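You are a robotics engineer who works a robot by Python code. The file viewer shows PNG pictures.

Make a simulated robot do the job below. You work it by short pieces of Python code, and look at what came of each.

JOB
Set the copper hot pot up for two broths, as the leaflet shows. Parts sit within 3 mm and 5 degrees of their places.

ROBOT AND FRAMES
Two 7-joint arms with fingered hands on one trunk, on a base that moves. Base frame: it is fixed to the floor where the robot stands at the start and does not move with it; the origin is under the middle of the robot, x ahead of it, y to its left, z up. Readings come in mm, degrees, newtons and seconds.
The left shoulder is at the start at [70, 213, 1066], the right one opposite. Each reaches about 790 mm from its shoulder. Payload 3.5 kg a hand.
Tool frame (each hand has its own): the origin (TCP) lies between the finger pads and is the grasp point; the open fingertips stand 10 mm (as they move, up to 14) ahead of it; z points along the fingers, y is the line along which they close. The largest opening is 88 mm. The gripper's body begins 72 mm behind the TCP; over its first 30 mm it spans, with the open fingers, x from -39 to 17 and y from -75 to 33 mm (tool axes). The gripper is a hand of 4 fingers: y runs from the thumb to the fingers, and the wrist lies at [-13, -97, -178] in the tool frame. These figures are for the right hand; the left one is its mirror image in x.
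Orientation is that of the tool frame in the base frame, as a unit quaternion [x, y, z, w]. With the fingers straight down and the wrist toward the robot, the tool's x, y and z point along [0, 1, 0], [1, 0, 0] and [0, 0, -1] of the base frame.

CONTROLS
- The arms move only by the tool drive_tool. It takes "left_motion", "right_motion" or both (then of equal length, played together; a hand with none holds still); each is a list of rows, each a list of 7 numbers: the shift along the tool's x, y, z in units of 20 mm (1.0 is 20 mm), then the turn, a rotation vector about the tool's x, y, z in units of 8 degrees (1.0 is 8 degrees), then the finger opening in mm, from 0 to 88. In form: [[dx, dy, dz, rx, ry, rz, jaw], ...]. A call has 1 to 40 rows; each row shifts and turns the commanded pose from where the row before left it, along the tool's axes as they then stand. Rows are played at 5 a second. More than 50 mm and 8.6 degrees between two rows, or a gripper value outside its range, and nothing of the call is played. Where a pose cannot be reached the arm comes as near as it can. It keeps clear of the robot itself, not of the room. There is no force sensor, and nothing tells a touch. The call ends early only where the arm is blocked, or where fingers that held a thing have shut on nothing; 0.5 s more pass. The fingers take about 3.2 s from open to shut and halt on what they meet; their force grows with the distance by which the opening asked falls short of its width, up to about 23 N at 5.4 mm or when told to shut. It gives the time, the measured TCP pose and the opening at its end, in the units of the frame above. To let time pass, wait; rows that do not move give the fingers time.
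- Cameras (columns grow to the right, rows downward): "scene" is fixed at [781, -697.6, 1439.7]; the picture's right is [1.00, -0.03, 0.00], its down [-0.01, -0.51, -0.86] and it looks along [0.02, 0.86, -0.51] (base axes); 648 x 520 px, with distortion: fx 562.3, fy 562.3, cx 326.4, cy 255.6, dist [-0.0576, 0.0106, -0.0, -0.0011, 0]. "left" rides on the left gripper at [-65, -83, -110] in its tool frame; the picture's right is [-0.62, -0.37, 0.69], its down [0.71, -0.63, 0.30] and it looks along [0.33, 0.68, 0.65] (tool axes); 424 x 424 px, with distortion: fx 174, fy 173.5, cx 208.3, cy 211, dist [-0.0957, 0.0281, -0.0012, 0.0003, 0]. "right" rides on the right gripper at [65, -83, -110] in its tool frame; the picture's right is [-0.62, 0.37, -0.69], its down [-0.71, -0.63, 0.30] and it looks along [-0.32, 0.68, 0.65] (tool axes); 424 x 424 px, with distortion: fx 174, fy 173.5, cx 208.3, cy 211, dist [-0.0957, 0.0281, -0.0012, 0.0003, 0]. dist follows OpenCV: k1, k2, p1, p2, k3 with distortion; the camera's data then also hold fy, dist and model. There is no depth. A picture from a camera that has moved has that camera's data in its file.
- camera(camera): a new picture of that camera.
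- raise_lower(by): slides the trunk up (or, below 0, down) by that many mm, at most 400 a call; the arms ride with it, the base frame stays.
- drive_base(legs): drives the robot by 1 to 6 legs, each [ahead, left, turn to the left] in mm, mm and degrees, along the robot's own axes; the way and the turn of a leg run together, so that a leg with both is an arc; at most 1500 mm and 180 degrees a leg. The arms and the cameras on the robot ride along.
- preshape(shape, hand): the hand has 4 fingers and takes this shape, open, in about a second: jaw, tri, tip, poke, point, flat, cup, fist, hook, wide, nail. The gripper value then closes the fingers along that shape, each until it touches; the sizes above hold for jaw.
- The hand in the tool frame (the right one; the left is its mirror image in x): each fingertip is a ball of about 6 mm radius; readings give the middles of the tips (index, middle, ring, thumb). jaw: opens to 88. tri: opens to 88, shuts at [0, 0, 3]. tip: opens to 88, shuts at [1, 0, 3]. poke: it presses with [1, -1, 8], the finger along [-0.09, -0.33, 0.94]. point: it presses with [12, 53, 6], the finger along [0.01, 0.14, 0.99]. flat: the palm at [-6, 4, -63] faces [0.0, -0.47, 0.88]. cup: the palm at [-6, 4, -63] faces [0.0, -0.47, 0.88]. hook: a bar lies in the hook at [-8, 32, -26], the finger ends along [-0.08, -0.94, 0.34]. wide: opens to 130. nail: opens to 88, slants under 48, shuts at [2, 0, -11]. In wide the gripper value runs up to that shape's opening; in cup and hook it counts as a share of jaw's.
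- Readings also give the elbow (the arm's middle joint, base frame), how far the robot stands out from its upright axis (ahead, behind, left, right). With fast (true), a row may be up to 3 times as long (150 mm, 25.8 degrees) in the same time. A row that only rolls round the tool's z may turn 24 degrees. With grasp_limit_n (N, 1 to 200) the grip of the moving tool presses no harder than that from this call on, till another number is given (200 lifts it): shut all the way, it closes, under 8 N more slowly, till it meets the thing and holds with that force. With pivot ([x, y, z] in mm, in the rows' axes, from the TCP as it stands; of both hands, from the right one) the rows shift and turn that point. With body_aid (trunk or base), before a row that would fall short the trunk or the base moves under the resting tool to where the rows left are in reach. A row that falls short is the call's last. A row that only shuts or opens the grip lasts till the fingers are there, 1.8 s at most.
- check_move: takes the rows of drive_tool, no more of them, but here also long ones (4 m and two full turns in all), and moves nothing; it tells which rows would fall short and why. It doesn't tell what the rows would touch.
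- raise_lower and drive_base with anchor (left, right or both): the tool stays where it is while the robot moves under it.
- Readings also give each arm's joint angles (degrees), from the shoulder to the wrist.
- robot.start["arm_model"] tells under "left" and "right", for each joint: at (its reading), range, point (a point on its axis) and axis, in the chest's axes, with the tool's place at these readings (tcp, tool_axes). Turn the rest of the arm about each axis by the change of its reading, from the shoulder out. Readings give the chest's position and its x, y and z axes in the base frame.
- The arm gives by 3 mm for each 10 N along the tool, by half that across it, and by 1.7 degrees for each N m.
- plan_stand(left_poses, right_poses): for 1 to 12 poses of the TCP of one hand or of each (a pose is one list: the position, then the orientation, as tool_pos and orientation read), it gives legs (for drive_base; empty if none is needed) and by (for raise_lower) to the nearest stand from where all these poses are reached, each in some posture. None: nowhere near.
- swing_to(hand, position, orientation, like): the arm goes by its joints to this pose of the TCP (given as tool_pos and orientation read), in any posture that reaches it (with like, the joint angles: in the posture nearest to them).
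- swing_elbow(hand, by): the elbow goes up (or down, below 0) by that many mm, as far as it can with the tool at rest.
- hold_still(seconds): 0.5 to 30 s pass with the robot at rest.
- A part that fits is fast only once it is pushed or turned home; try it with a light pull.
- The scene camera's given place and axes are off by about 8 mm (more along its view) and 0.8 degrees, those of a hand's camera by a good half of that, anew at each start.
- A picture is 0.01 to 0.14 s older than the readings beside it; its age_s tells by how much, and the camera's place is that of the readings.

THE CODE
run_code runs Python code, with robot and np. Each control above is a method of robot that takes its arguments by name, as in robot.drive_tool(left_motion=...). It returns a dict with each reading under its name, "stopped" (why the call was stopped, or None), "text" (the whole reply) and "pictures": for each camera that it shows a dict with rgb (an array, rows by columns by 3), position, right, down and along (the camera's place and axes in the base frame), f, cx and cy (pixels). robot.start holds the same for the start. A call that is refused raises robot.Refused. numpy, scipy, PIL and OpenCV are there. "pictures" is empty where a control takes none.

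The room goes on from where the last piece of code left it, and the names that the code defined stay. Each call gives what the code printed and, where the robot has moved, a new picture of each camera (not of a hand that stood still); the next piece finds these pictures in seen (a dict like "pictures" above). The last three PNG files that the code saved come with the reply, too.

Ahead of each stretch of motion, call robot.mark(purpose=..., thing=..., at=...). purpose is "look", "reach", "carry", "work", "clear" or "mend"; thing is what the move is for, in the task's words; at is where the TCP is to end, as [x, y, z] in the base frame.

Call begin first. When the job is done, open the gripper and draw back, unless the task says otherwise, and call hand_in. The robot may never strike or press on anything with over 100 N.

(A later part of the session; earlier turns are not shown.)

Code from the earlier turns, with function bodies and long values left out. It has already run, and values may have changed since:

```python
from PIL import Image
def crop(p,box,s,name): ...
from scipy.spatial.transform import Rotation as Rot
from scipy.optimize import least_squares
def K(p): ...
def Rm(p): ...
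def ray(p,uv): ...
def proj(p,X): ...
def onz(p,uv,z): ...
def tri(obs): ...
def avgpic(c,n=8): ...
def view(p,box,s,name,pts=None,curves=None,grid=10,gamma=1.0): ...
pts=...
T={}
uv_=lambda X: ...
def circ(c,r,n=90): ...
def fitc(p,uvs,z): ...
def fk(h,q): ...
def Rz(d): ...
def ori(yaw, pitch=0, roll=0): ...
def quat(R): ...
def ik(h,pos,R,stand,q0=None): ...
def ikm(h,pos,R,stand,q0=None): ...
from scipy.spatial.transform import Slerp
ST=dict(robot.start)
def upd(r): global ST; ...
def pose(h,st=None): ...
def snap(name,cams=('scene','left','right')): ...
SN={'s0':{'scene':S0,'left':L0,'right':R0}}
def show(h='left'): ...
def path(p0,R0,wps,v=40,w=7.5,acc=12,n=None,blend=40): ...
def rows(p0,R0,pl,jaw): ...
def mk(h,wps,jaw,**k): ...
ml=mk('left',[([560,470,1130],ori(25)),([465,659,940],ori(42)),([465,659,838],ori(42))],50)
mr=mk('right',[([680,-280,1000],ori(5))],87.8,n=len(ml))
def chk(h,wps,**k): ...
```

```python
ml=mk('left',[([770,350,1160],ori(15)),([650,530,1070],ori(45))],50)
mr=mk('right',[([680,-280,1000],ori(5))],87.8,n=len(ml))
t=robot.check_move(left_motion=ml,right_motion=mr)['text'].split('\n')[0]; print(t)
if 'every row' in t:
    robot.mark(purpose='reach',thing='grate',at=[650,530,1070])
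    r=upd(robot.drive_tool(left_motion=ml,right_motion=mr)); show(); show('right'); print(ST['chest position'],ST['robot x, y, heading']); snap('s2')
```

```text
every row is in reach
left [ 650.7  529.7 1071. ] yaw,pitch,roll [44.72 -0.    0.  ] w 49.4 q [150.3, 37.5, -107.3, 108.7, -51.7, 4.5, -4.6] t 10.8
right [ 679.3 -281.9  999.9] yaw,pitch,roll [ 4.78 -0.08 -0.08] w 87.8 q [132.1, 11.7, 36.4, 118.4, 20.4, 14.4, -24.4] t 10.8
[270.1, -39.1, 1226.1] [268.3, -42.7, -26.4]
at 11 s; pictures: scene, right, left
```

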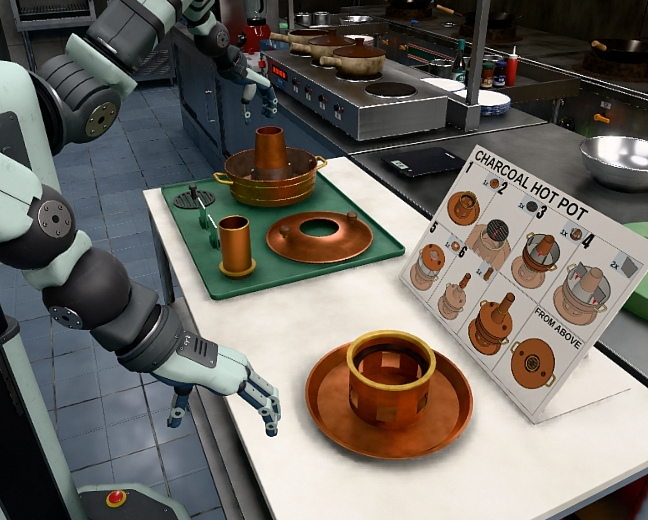

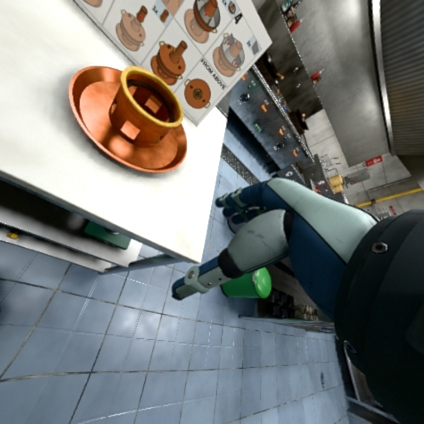

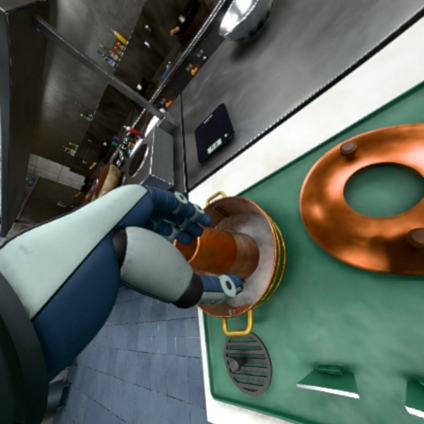

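```python
L2=SN['s2']['left']
view(L2,(170,180,424,424),5,'a.png')
ml=mk('left',[([520,610,985],ori(52)),([463,656,900],ori(52))],50)
t=robot.check_move(left_motion=ml)['text'].split('\n')[0]; print(t)
if 'every row' in t:
    robot.mark(purpose='reach',thing='grate',at=[463,656,900])
    r=upd(robot.drive_tool(left_motion=ml)); show(); print(ST['chest position'],ST['robot x, y, heading']); snap('s3')
    view(SN['s3']['left'],(140,100,424,424),4,'b.png')
```

```text
every row is in reach
left [462.2 656.9 899.7] yaw,pitch,roll [ 5.219e+01 -4.000e-02  1.100e-01] w 49.4 q [140.8, 93.5, -126.1, 66.9, -69.4, 33.5, 10.0] t 13.4
[270.0, -36.9, 1226.5] [268.3, -42.7, -26.4]
at 13 s; pictures: scene, left, a.png, b.png
```

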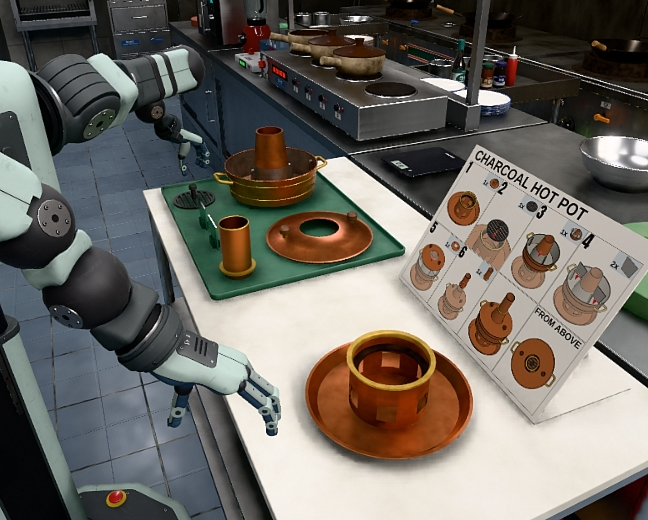

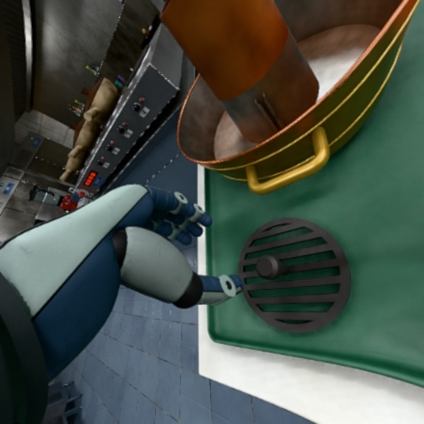

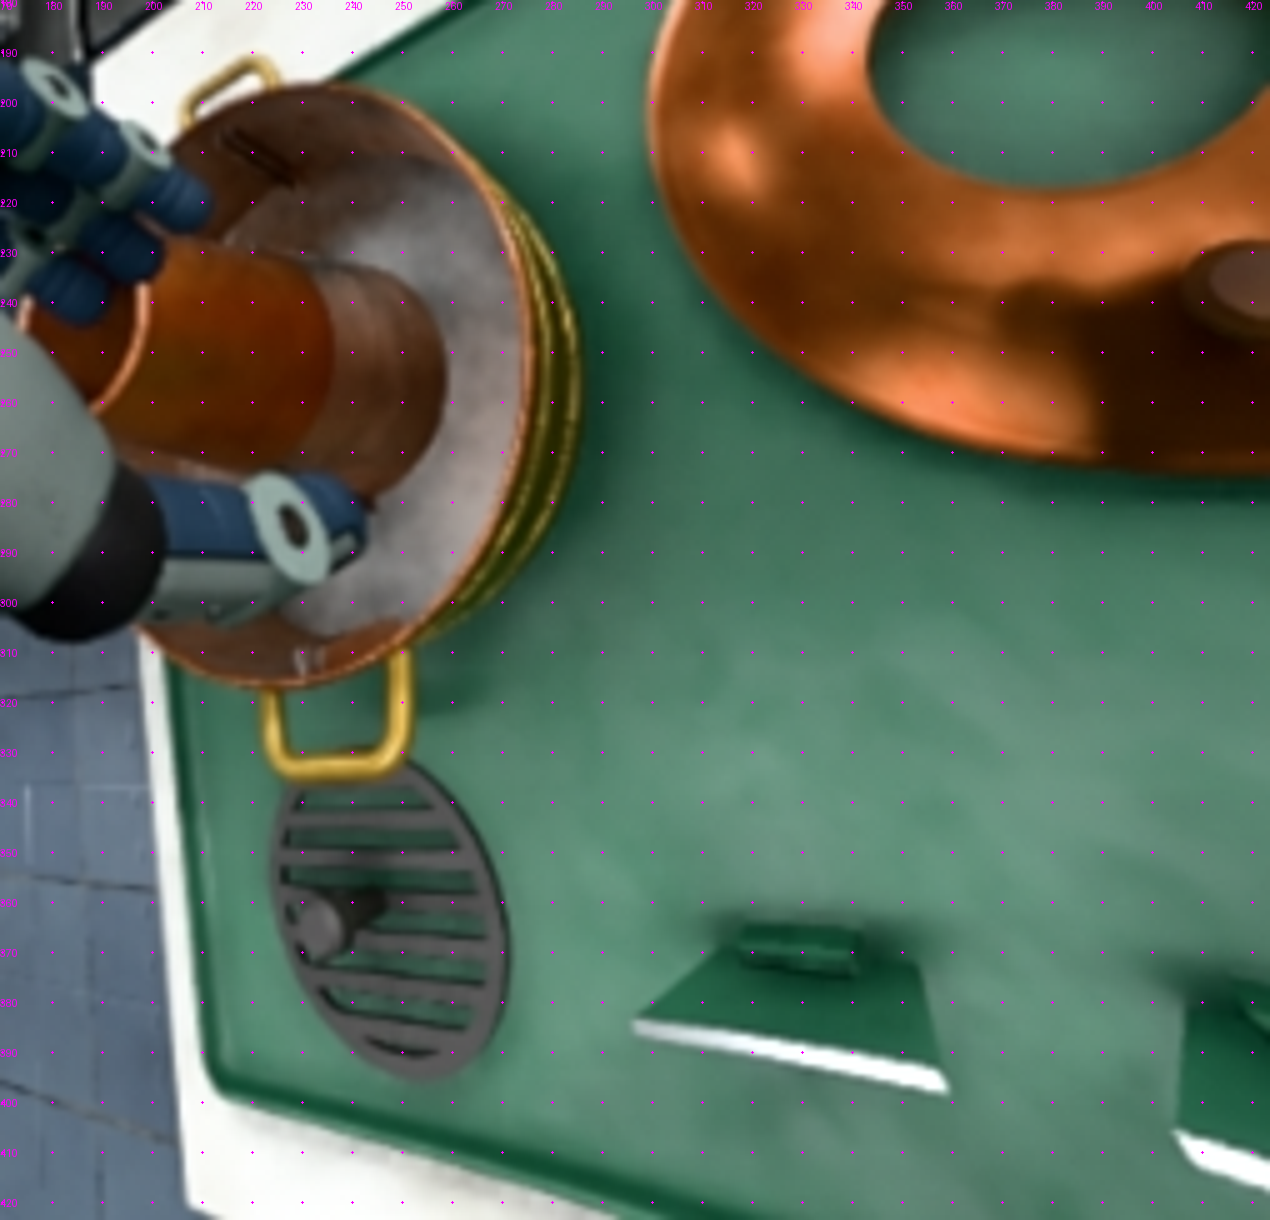

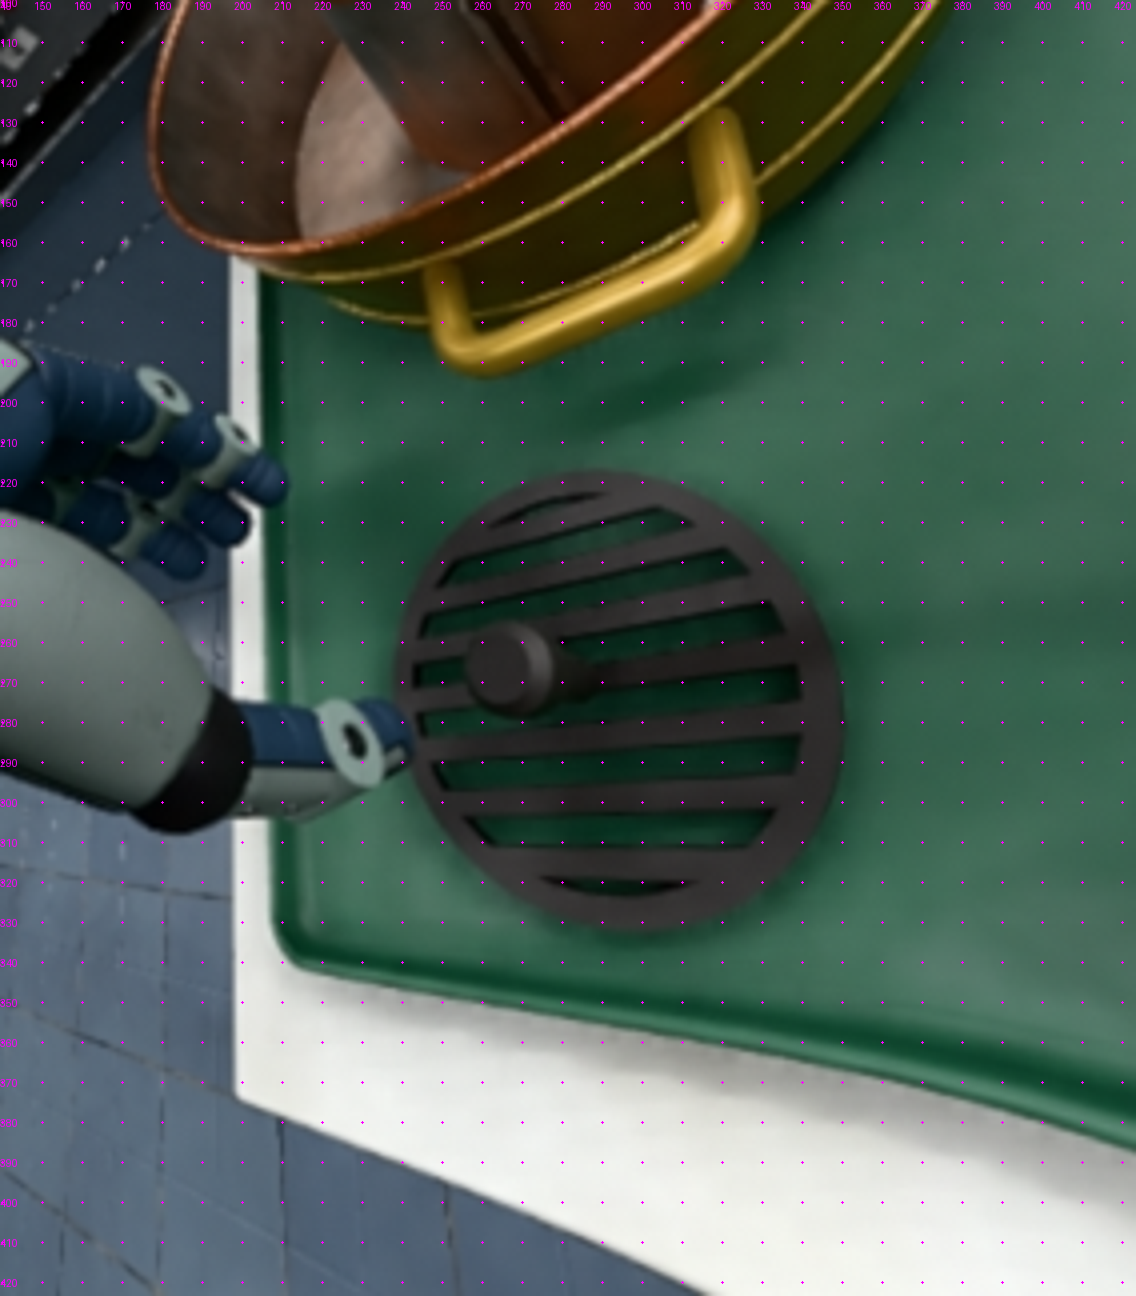

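```python
def tips(h,st=None):
    st=st or ST; p,R=pose(h,st); return p+np.array(st[h+'_fingertips'])@R.T
def tile(ims,name,nc=2):
    w=max(i.width for i in ims);h=max(i.height for i in ims);nr=-(-len(ims)//nc)
    o=Image.new('RGB',(w*nc,h*nr))
    for k,i in enumerate(ims): o.paste(i,(k%nc*w,k//nc*h))
    o.save(name)
def around(p,X,hw,hh,s,**k):
    u,v=(proj(p,X) if len(X)==3 else np.array(X)).round().astype(int); return view(p,(u-hw,v-hh,u+hw,v+hh),s,None,**k)
ims=[]
for n,h,hw,s in [('s0','right',50,7),('s0','left',35,10),('s1','right',78,4.5),('s1','left',50,7),('s2','right',58,6),('s3','left',25,14)]:
    p=SN[n]['scene'];t=tips(h,p['st']); ims.append(around(p,(t[1]+t[3])/2,hw,int(hw*0.6),s,pts=t))
tile(ims,'a.png')
view(SN['s1']['left'],(180,90,424,424),4.5,'b.png',pts=tips('left',SN['s1']['left']['st']))
tile([view(SN['s1']['right'],(0,0,130,300),4.5,None),view(SN['s2']['right'],(120,0,280,305),4.5,None,pts=tips('right'))],'c.png')
```

```text
at 13 s; pictures: a.png, b.png, c.png
```

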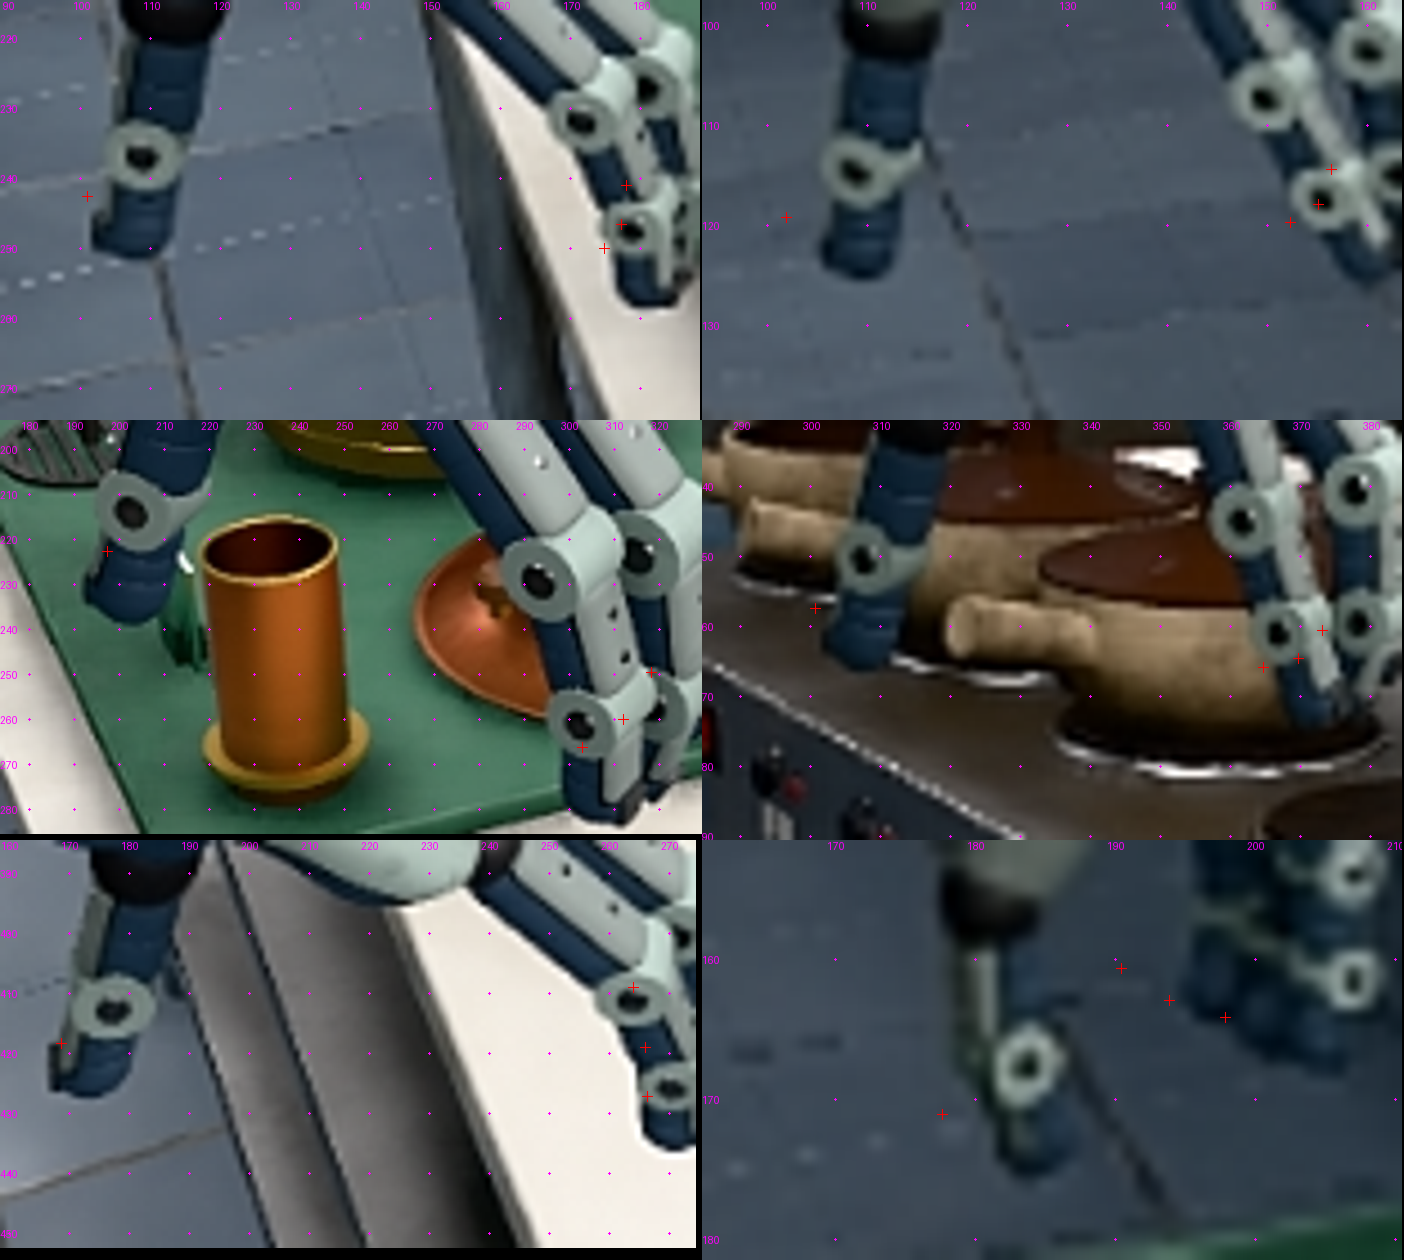

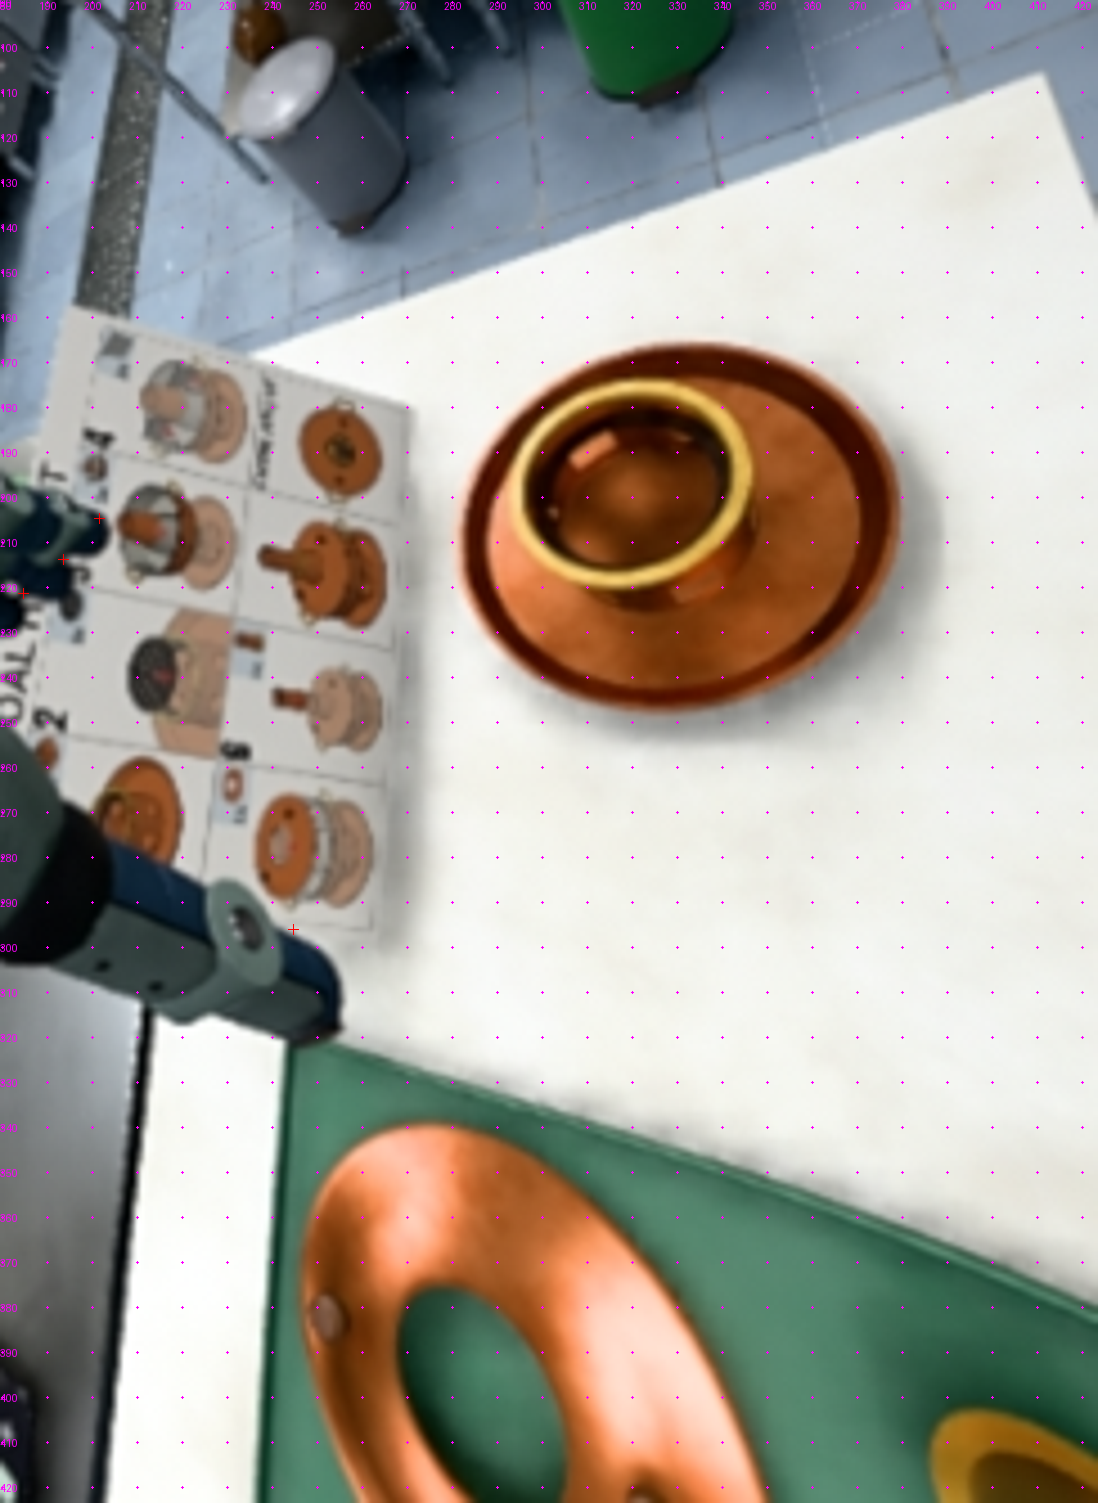

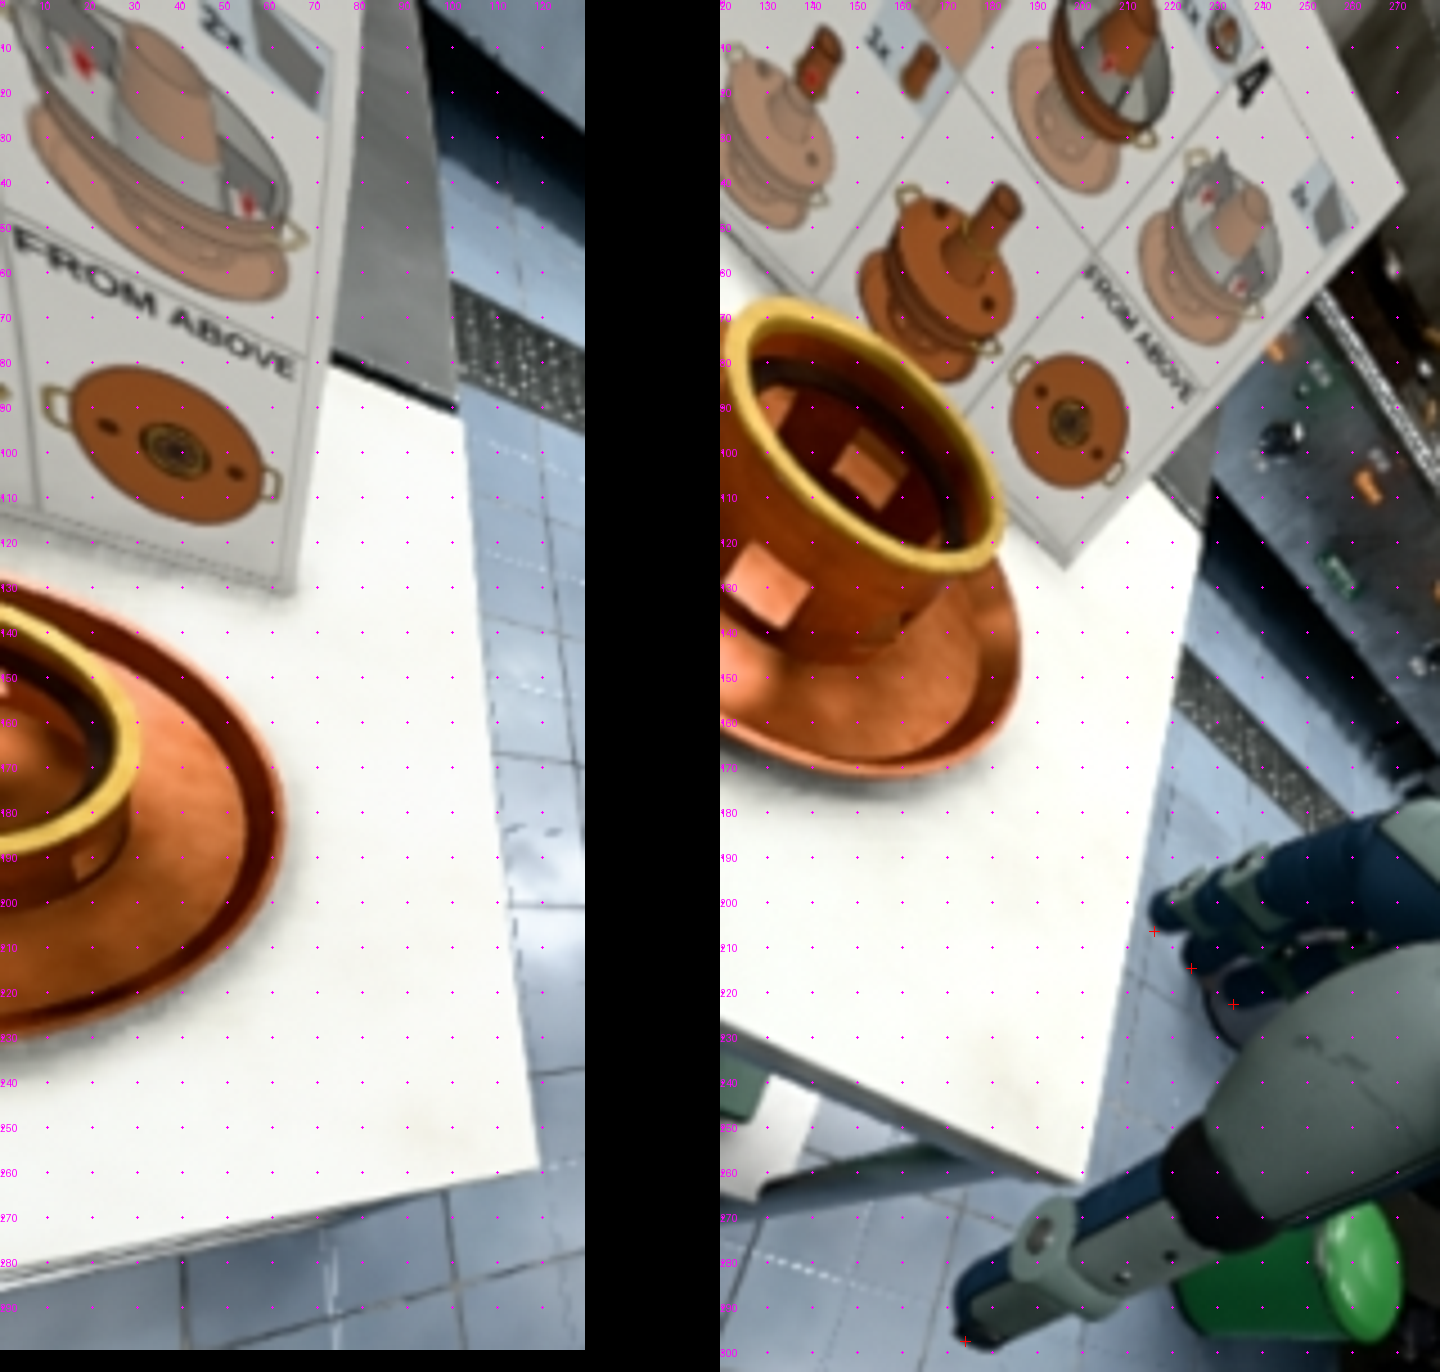

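```python
from scipy.ndimage import map_coordinates, gaussian_filter1d
CAL={c:np.zeros(6) for c in ('scene','left','right')}; PN={}
def cor(p,d=None,e=None):
    d=CAL[p['cam']] if d is None else d
    e=PN.get((p['name'],p['cam']),np.zeros(6)) if e is None else e
    R=Rm(p); u,_,vt=np.linalg.svd(R); R=u@vt
    R2=Rot.from_rotvec(np.radians(d[3:]+e[3:])).as_matrix()@R
    q=dict(p); q['position']=p['position']+R.T@d[:3]+e[:3]; q['right'],q['down'],q['along']=R2; return q
def C(n,c='left'): return cor(SN[n][c])
S=('s0','scene');l0,l1,l2,l3=[(f's{i}','left') for i in range(4)];r0,r1,r2=[(f's{i}','right') for i in range(3)]
OBS={k:[((p['name'],p['cam']),uv) for p,uv in o] for k,o in pts.items() if k not in('basetop','lidhole','pipe_top','trayc1','trayc2','leafBL')}
OBS['grate_knob']=[(S,(192.3,185.0)),(l0,(208.7,322.8)),(l2,(232.6,366)),(l3,(263.7,266.2))]
OBS['divB1'].append((l2,(358.7,396))); OBS['divB2'].append((l2,(296.3,384.5))); OBS['divA2'].append((l2,(405.5,409)))
OBS['lidknob2'].append((l1,(251.8,382)))
OBS['leafabove']+=[(l1,(255,189.6)),(r1,(38.3,99.5)),(r2,(197.2,93.3))]
OBS['leafgr'].append((l1,(195.3,223.4)))
OBS['leafTR']=[(l1,(194.2,156.7)),(r0,(276.6,109.2)),(r2,(272,41.6))]
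OBS['tabR']=[(l1,(411.3,105.2)),(r1,(119.4,258.5)),(r2,(200.2,262))]
OBS['tabL']=[(l0,(228.5,406.6)),(l3,(198.2,374.2)),(l2,(207.3,420.6))]
KN=[]
for n,c,h,d in [('s0','scene','right',{3:(107.5,247),2:(180.5,254.5)}),('s0','scene','left',{3:(109.3,122.2),0:(159.7,123)}),
 ('s1','scene','right',{3:(202.5,231.5),2:(307,276)}),('s1','scene','left',{3:(307.5,62),0:(371.5,71)}),('s2','scene','right',{3:(173.8,422),2:(270.5,431.5)}),
 ('s3','scene','left',{3:(184.8,173),0:(204.3,166),2:(197,163)}),('s1','left','left',{3:(247,311.5),0:(198,208.3),1:(190,217.5),2:(180,225)}),
 ('s3','left','left',{0:(205.8,220),1:(196.5,230.3),2:(185.7,238.7),3:(235.5,282)}),('s2','right','right',{0:(220,201.5),1:(227.5,210.5),2:(236.5,218),3:(178.5,290.5)})]:
    t=tips(h,SN[n][c]['st'])
    for i,uv in d.items(): KN.append(((n,c),t[i],uv))
CIR={}; COBS={}
def fproj(p,X):
    c=(np.atleast_2d(X)-p['position'])@Rm(p).T; x=c[:,0]/c[:,2]; y=c[:,1]/c[:,2]; k1,k2,p1,p2,_=p['dist']; r=x*x+y*y; g=1+k1*r+k2*r*r
    return np.c_[p['f']*(x*g+2*p1*x*y+p2*(r+2*x*x))+p['cx'],p['fy']*(y*g+p1*(r+2*y*y)+2*p2*x*y)+p['cy']]
def cres(p,c,uv,Rc=None):
    a=np.linspace(0,2*np.pi,181); X=c[3]*np.c_[np.cos(a),np.sin(a),0*a]
    if Rc is not None: X=X@Rc.T
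    q=fproj(p,X+c[:3]); m=(q[1:]+q[:-1])/2; t=q[1:]-q[:-1]; t/=np.linalg.norm(t,axis=1)[:,None]
    i=((uv[:,None]-m[None])**2).sum(2).argmin(1); d=uv-m[i]; return d[:,0]*t[i,1]-d[:,1]*t[i,0]
def BA(verbose=True):
    pk=sorted({k for o in list(OBS.values())+list(COBS.values()) for k,_ in o}|{k for k,_,_ in KN}); hk=[k for k in pk if k[1]!='scene']
    names=list(OBS); cn=list(COBS)
    x0=np.r_[np.concatenate([CAL[c] for c in CAL]),np.concatenate([PN.get(k,np.zeros(6)) for k in hk]),np.concatenate([tri([(C(*k),uv) for k,uv in OBS[n]])[0] for n in names]),np.concatenate([CIR[n] for n in cn]+[[]])]
    def un(x):
        cal=dict(zip(CAL,x[:18].reshape(3,6))); i=18+6*len(hk); pn=dict(zip(hk,x[18:i].reshape(-1,6))); j=i+3*len(names)
        return cal,pn,dict(zip(names,x[i:j].reshape(-1,3))),dict(zip(cn,x[j:].reshape(-1,4)))
    def f(x):
        cal,pn,X,cc=un(x); ps={k:cor(SN[k[0]][k[1]],cal[k[1]],pn.get(k,np.zeros(6))) for k in pk}
        r=[cal['scene']/[8,8,12,.8,.8,.8],cal['left']/[5,5,6,.5,.5,.5],cal['right']/[5,5,6,.5,.5,.5]]+[pn[k]/[.5,.5,.5,.1,.1,.1] for k in hk]
        for n in names:
            for k,uv in OBS[n]: r.append((fproj(ps[k],X[n])[0]-uv)/0.4)
        for k,Xk,uv in KN: r.append((fproj(ps[k],Xk)[0]-uv)/1.2)
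        for n in cn:
            for k,uv in COBS[n]: r.append(cres(ps[k],cc[n],uv)/(0.3*np.sqrt(max(1,len(uv)/8))))
        return np.concatenate(r)
    s=least_squares(f,x0,loss='soft_l1',max_nfev=25,diff_step=None); cal,pn,X,cc=un(s.x)
    CAL.update(cal);PN.update(pn);T.update(X);CIR.update(cc)
    sd=np.sqrt(np.diag(np.linalg.inv(s.jac.T@s.jac)))
    for i,c in enumerate(CAL): print(c,CAL[c].round(2),'sd',sd[6*i:6*i+6].round(2))
    if verbose:
        for k in hk: print(k,PN[k].round(2))
        for n in names: print(n,X[n].round(1),[(proj(C(*k),X[n])-uv).round(1).tolist() for k,uv in OBS[n]])
        print([(proj(C(*k),Xk)-uv).round(1).tolist() for k,Xk,uv in KN])
    for n in cn: print(n,CIR[n].round(1),[(k[0]+k[1][0],round(float(np.sqrt(np.mean(cres(C(*k),CIR[n],uv)**2))),2)) for k,uv in COBS[n]])
np.set_printoptions(suppress=True,linewidth=170)
BA()
```

```text
scene [ 3.26 -8.21 -7.57  0.23  0.69  0.  ] sd [1.24 1.   2.39 0.09 0.08 0.15]
left [ 2.09 -4.14 10.31  0.14 -0.13 -0.29] sd [0.9  0.78 1.16 0.15 0.19 0.11]
right [-3.09  5.7  -2.23 -0.39  0.28  0.01] sd [1.12 1.47 1.89 0.29 0.21 0.16]
('s0', 'left') [-0.2   0.03  0.11  0.05  0.03  0.01]
('s0', 'right') [-0.04  0.11  0.19 -0.21 -0.05  0.  ]
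('s1', 'left') [ 0.22 -0.09 -0.11  0.13  0.    0.03]
('s1', 'right') [-0.05  0.05 -0.04  0.02  0.03 -0.  ]
('s2', 'left') [ 0.15  0.02  0.06 -0.08 -0.02 -0.04]
('s2', 'right') [ 0.06 -0.17 -0.14  0.07  0.03 -0.  ]
('s3', 'left') [-0.04 -0.03 -0.02 -0.13 -0.01 -0.01]
grate_knob [459.1 628.2 866.3] [[-0.4, -0.5], [0.1, 0.4], [-0.0, -0.5], [0.2, 0.2]]
lidknob1 [705.6 390.5 866.1] [[-0.6, 0.3], [-0.3, -0.1]]
lidknob2 [858.6 456.9 864.3] [[0.1, 0.0], [0.2, 0.0], [-0.0, 0.1]]
divA1 [562.1 364.1 883.4] [[-0.1, -0.5], [0.1, -0.1]]
divA2 [535.5 424.7 883. ] [[0.1, 0.1], [-0.2, 0.4], [0.1, -0.0]]
divB1 [522.9 454.8 883.8] [[0.3, 0.0], [0.3, -0.5], [-0.2, 0.2]]
divB2 [496.8 515.8 882.9] [[0.4, 0.1], [-0.3, 0.2], [0.1, 0.1]]
leafTL [1082.3  311.  1082.2] [[-0.9, 0.1], [-0.3, -0.1]]
leafabove [1103.1  -70.3  875.4] [[0.3, -0.1], [0.2, 0.3], [-0.1, 0.4], [0.3, 0.1], [0.0, 0.0], [0.0, -0.3]]
leafgr [1132.9  118.8 1044.7] [[0.1, 0.2], [-0.0, -0.2], [-0.1, -0.2], [0.1, 0.3]]
leaf1 [1096.2  212.5 1044.8] [[0.1, 0.1], [-0.1, -0.2], [-0.1, -0.1]]
leafTR [1239.9  -85.2 1079.7] [[-0.2, 0.2], [0.5, -0.2], [-0.1, 0.4]]
tabR [ 782.4 -398.4  813.4] [[-0.1, -0.1], [-0.2, 0.1], [0.0, 0.0]]
tabL [302.7 704.4 818.2] [[0.1, 0.1], [-0.0, 0.1], [-0.1, 0.1]]
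[[1.0, -0.2], [0.6, -0.1], [-0.0, 0.4], [-0.6, 0.1], [-0.0, 0.3], [-1.6, 0.1], [-2.1, 0.7], [-2.7, 0.2], [1.3, -0.9], [0.3, -1.2], [-0.5, -0.3], [-0.0, -0.3], [-0.0, -0.8], [-2.3, -2.2], [0.7, -0.4], [0.4, -0.1], [1.1, 0.3], [-0.1, -0.2], [0.2, 0.4], [0.0, 0.1], [-2.7, 2.1], [-0.6, 0.9], [-0.1, 0.3], [0.1, 0.7], [0.6, -0.7]]
at 13 s; pictures: none, as the robot has not moved
```

```python
def edges(p,c,feat,mode,w=3,n=48,Rc=None,keep=None,thr=12,ang=None):
    a=np.radians(np.linspace(0,360,n,endpoint=False) if ang is None else np.array(ang,float))
    def Pq(a,r):
        X=r*np.c_[np.cos(a),np.sin(a),0*a]
        return fproj(p,(X if Rc is None else X@Rc.T)+c[:3])
    q=Pq(a,c[3]); t=Pq(a+1e-3,c[3])-q; t/=np.linalg.norm(t,axis=1)[:,None]; nn=np.c_[t[:,1],-t[:,0]]
    nn*=np.sign(((Pq(a,c[3]+1)-q)*nn).sum(1))[:,None]
    F=feat(p['rgb'].astype(float)); s=np.arange(-w,w+.01,.1); out=[]
    for qi,ni in zip(q,nn):
        L=qi+s[:,None]*ni
        if L.min()<1 or L[:,0].max()>F.shape[1]-2 or L[:,1].max()>F.shape[0]-2: continue
        if keep and not keep(*qi): continue
        v=gaussian_filter1d(map_coordinates(F,[L[:,1],L[:,0]],order=1),5,mode='nearest')
        if mode=='ridge':
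            i=v.argmax(); lo1=v[:i+1].min(); lo2=v[i:].min()
            if v[i]-max(lo1,lo2)<thr: continue
            j=i
            while v[j]>(v[i]+lo1)/2: j-=1
            k=i
            while v[k]>(v[i]+lo2)/2: k+=1
            out.append(qi+ni*(s[j]+s[k])/2)
        else:
            g=np.gradient(v)*10*(1 if mode=='up' else -1); i=g.argmax()
            if g[i]<thr or i<3 or i>len(s)-4: continue
            out.append(L[i])
    return np.array(out).reshape(-1,2)
def fit1(p,c,uv,Rc=None):
    s=least_squares(lambda x:np.r_[cres(p,np.r_[x,c[3]],uv,Rc),(x-c[:3])*0.02],c[:3],loss='cauchy',f_scale=.4); return np.r_[s.x,c[3]],np.abs(s.fun[:-3])
def grab(p,c,feat,mode,w=4,tol=.7,**k):
    c=np.array(c,float)
    for it in range(2):
        uv=edges(p,c,feat,mode,w,**k)
        if len(uv)<5: return uv
        c,e=fit1(p,c,uv,k.get('Rc'))
    return uv[e<tol]
fY=lambda a:a[...,1]-a[...,2]*0.8; fG=lambda a:a[...,1]-a[...,0]; fR=lambda a:a[...,0]-a[...,2]; fL=lambda a:a[...,0]*.6+a[...,1]*.4
sc=C('s0','scene')
print(tri([(sc,(233.3,222.3)),(C('s0'),(261.3,167.2))]),tri([(sc,(318.8,226.8)),(C('s0'),(214.3,190.5))]),tri([(sc,(391,359.5)),(C('s1'),(319,197)),(C('s0','right'),(207.5,171.8))]))
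for z in (905,915,925):
    print(z,fitc(sc,[(224.3,165),(230,175),(245,179.3),(260,180.6),(290,178),(305,173.5),(315.5,162),(310,153.5),(287,146.8),(244,150.2),(230,156.5)],z)[:2],
     fitc(C('s2'),[(210,204),(235,196.5),(260,208.5),(274,240),(273,270),(260,299.5),(240,314),(210,314)],z)[:2],fitc(C('s3'),[(185,100),(177.5,135),(190,159),(210,162),(250,148),(290,124),(318,101)],z)[:2])
for z in (820,825,830):
    print(z,fitc(C('s3'),[(288,217),(325,229),(349,277),(335,316),(298,332),(260,315),(238,270),(253,233)],z),fitc(C('s2'),[(224,355),(232,381),(254,395.5),(268,384),(270.3,365),(263,343)],z)[:2])
for z in (893,898,903): print(z,fitc(sc,[(349.3,358),(391,333),(433,362),(395,387),(362,377),(420,342)],z)[:2])
```

```text
(array([614.41561757, 280.63716009, 936.37891852]), [array([-0.4,  0.4]), array([-0.5, -0.1])]) (array([782.54634236, 424.04507216, 847.24941592]), [array([-0.1,  0.1]), array([-0.1, -0. ])]) (array([884.72310568, -79.24657769, 896.78004182]), [array([-0.8, -0.2]), array([-0.8,  0.2]), array([0.1, 0.5])])
905 (array([657.8, 674.4]), np.float64(119.5)) (array([658.5, 670.6]), np.float64(118.8)) (array([664.8, 673.2]), np.float64(122.3))
915 (array([660.1, 649.2]), np.float64(117.3)) (array([658. , 661.7]), np.float64(114.4)) (array([644.8, 661.5]), np.float64(109.9))
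925 (array([662.5, 624. ]), np.float64(115.1)) (array([657.4, 652.8]), np.float64(109.9)) (array([624.7, 649.9]), np.float64(97.5))
820 (array([459.4, 630.1]), np.float64(55.2), array([ 0. ,  0.4, -0.4, -0.1,  0.7, -0.9,  0.8, -0.6])) (array([456. , 631.9]), np.float64(55.1))
825 (array([459.6, 628.1]), np.float64(53.7), array([ 0. ,  0.4, -0.4, -0.1,  0.7, -0.9,  0.8, -0.6])) (array([458.7, 629. ]), np.float64(54.3))
830 (array([459.9, 626.2]), np.float64(52.2), array([ 0. ,  0.4, -0.4, -0.1,  0.7, -0.9,  0.8, -0.5])) (array([461.4, 626.2]), np.float64(53.5))
893 (array([887. , -72.7]), np.float64(60.2))
898 (array([886.1, -78.4]), np.float64(59.6))
903 (array([885.2, -84. ]), np.float64(59.1))
at 13 s; pictures: none, as the robot has not moved
```

```python
CIR.update(base=np.array([885.5,-79,897,59.6]),potrim=np.array([658,668,908,118.]),grate=np.array([459,628,825,54.]),lidhole=np.array([782.5,424,847,44.]),lid=np.array([782.5,424,823,121.]),pipetop=np.array([614.4,280.6,936,29.]))
COBS={}
def add(n,k,feat,mode,**kw):
    uv=grab(C(*k),CIR[n],feat,mode,**kw); print(n,k,len(uv))
    if len(uv)>=5: COBS.setdefault(n,[]).append((k,uv))
    return uv
for k in (S,l0,l1,r0,r1,r2): add('base',k,fY,'ridge',w=5)
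add('potrim',S,fL,'ridge',w=2,keep=lambda u,v:not(252<u<288 and v<160) and u<314); add('potrim',l2,fL,'ridge',w=3,keep=lambda u,v:u>236 or(v>308 and u>205)); add('potrim',l3,fL,'ridge',w=4,keep=lambda u,v:v>85 or u>300,n=72)
add('grate',S,fG,'up',w=2,thr=5,keep=lambda u,v:not(187<u<206)); add('grate',l2,fG,'up',w=3,thr=5,keep=lambda u,v:v>338); add('grate',l3,fG,'up',thr=5,keep=lambda u,v:not(u<246 and v>270)); add('grate',l0,fG,'up',w=2,thr=5,keep=lambda u,v:v>319)
for k,kp in ((S,None),(l0,lambda u,v:u>205),(l1,None),(l2,None),(r0,None)):
    add('lidhole',k,fG,'down',keep=kp,w=3); add('lid',k,fG,'up',keep=kp)
for k in (S,l0): add('pipetop',k,fL,'ridge',w=2.5)
BA(False)
for k in T: print(k,T[k].round(1),end='; ')
def ov(k,box,s):
    return view(C(*k),box,s,None,curves=[circ(c[:3],c[3]) for n,c in CIR.items() if any(kk==k for kk,_ in COBS.get(n,[]))],pts=[q for n in COBS for kk,uv in COBS[n] if kk==k for q in uv],grid=20)
ov(S,(160,110,480,400),4).save('a.png'); tile([ov(l2,(170,110,424,424),3),ov(l3,(170,0,424,340),3)],'b.png')
```

```text
base ('s0', 'scene') 48
base ('s0', 'left') 43
base ('s1', 'left') 48
base ('s0', 'right') 48
base ('s1', 'right') 17
base ('s2', 'right') 48
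potrim ('s0', 'scene') 30
potrim ('s2', 'left') 9
Traceback (most recent call last):
  File "code18", line 9, in <module>
    add('potrim',S,fL,'ridge',w=2,keep=lambda u,v:not(252<u<288 and v<160) and u<314); add('potrim',l2,fL,'ridge',w=3,keep=lambda u,v:u>236 or(v>308 and u>205)); add('potrim',l3,fL,'ridge',w=4,keep=lambda u,v:v>85 or u>300,n=72)
                                                                                                                                                                  ~~~^^^^^^^^^^^^^^^^^^^^^^^^^^^^^^^^^^^^^^^^^^^^^^^^^^^^^^^^^^^^^^^
TypeError: add() got multiple values for argument 'n'
at 13 s; pictures: none, as the robot has not moved
```

```python
def add(nm,k,feat,mode,**kw):
    uv=grab(C(*k),CIR[nm],feat,mode,**kw); print(nm,k,len(uv),end='; ')
    COBS[nm]=[o for o in COBS.get(nm,[]) if o[0]!=k]
    if len(uv)>=5: COBS[nm].append((k,uv))
    return uv
add('potrim',l2,lambda a:a[...,0],'ridge',w=3,thr=8,keep=lambda u,v:u>236 or(v>308 and u>205))
add('potrim',l3,fL,'ridge',w=5,keep=lambda u,v:v>85 or u>300,n=72)
add('grate',S,fG,'up',w=2,thr=5,keep=lambda u,v:not(187<u<206)); add('grate',l2,fG,'up',w=3,thr=5,keep=lambda u,v:v>338); add('grate',l3,fG,'up',thr=5,keep=lambda u,v:not(u<246 and v>270)); add('grate',l0,fG,'up',w=2,thr=5,keep=lambda u,v:v>319)
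for k,kp in ((S,None),(l0,lambda u,v:u>205),(l1,None),(l2,None),(r0,None)):
    add('lidhole',k,fG,'down',keep=kp,w=3); add('lid',k,fG,'up',keep=kp)
for k in (S,l0): add('pipetop',k,fL,'ridge',w=2.5)
BA(False)
for k in T: print(k,T[k].round(1),end='; ')
def ov(k,box,s):
    return view(C(*k),box,s,None,curves=[circ(c[:3],c[3]) for n,c in CIR.items() if any(kk==k for kk,_ in COBS.get(n,[]))],pts=[q for n in COBS for kk,uv in COBS[n] if kk==k for q in uv],grid=20)
ov(S,(160,110,480,400),4).save('a.png'); tile([ov(l2,(170,110,424,424),3),ov(l3,(170,0,424,340),3)],'b.png')
```

```text
potrim ('s2', 'left') 17; potrim ('s3', 'left') 29; grate ('s0', 'scene') 33; grate ('s2', 'left') 35; grate ('s3', 'left') 43; grate ('s0', 'left') 25; lidhole ('s0', 'scene') 48; lid ('s0', 'scene') 46; lidhole ('s0', 'left') 48; lid ('s0', 'left') 31; lidhole ('s1', 'left') 37; lid ('s1', 'left') 29; lidhole ('s2', 'left') 41; lid ('s2', 'left') 30; lidhole ('s0', 'right') 17; lid ('s0', 'right') 19; pipetop ('s0', 'scene') 45; pipetop ('s0', 'left') 30; scene [ 2.07 -7.38 -2.76  0.12  0.69  0.22] sd [0.75 0.76 1.5  0.05 0.04 0.08]
left [ 0.92 -4.35  8.93  0.1  -0.36 -0.13] sd [0.65 0.59 0.83 0.09 0.11 0.07]
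right [-4.48  4.6  -8.35 -0.22 -0.08  0.09] sd [1.13 1.04 1.21 0.16 0.15 0.1 ]
base [883.9 -80.9 903.   59.6] [('s0s', 0.24), ('s0l', 0.13), ('s1l', 0.18), ('s0r', 0.15), ('s1r', 0.21), ('s2r', 0.19)]
potrim [659.5 670.3 907.3 118.9] [('s0s', 0.17), ('s2l', 0.26), ('s3l', 0.2)]
grate [458.9 626.7 826.4  54.3] [('s0s', 0.39), ('s2l', 0.22), ('s3l', 0.17), ('s0l', 0.23)]
lidhole [780.9 421.5 849.6  44. ] [('s0s', 0.36), ('s0l', 0.75), ('s1l', 0.17), ('s2l', 0.32), ('s0r', 0.14)]
lid [781.6 422.2 830.  121.7] [('s0s', 0.2), ('s0l', 0.19), ('s1l', 0.23), ('s2l', 0.2), ('s0r', 0.32)]
pipetop [614.4 278.6 938.8  29.2] [('s0s', 0.12), ('s0l', 0.12)]
grate_knob [459.  627.6 866. ]; pipe_top [623.9 280.8 929.3]; lidknob1 [705.6 389.1 867.9]; lidknob2 [856.7 453.3 867.2]; lidhole [794.7 430.  839.5]; divA1 [562.1 362.8 883.4]; divA2 [535.3 423.3 883.7]; divB1 [522.6 453.5 884.4]; divB2 [496.4 514.7 883.3]; trayc1 [589.6 181.7 828. ]; trayc2 [979.9 350.  827. ]; leafBL [954.6 252.6 817.3]; leafTL [1080.3  309.9 1084. ]; leafabove [1099.1  -71.   880.1]; leafgr [1128.7  117.8 1047.5]; leaf1 [1092.6  212.1 1047. ]; basetop [888.9 -87.3 900.7]; leafTR [1228.9  -84.8 1085.1]; tabR [ 779.3 -397.8  818.1]; tabL [302.4 702.8 818.2];
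at 13 s; pictures: a.png, b.png
```

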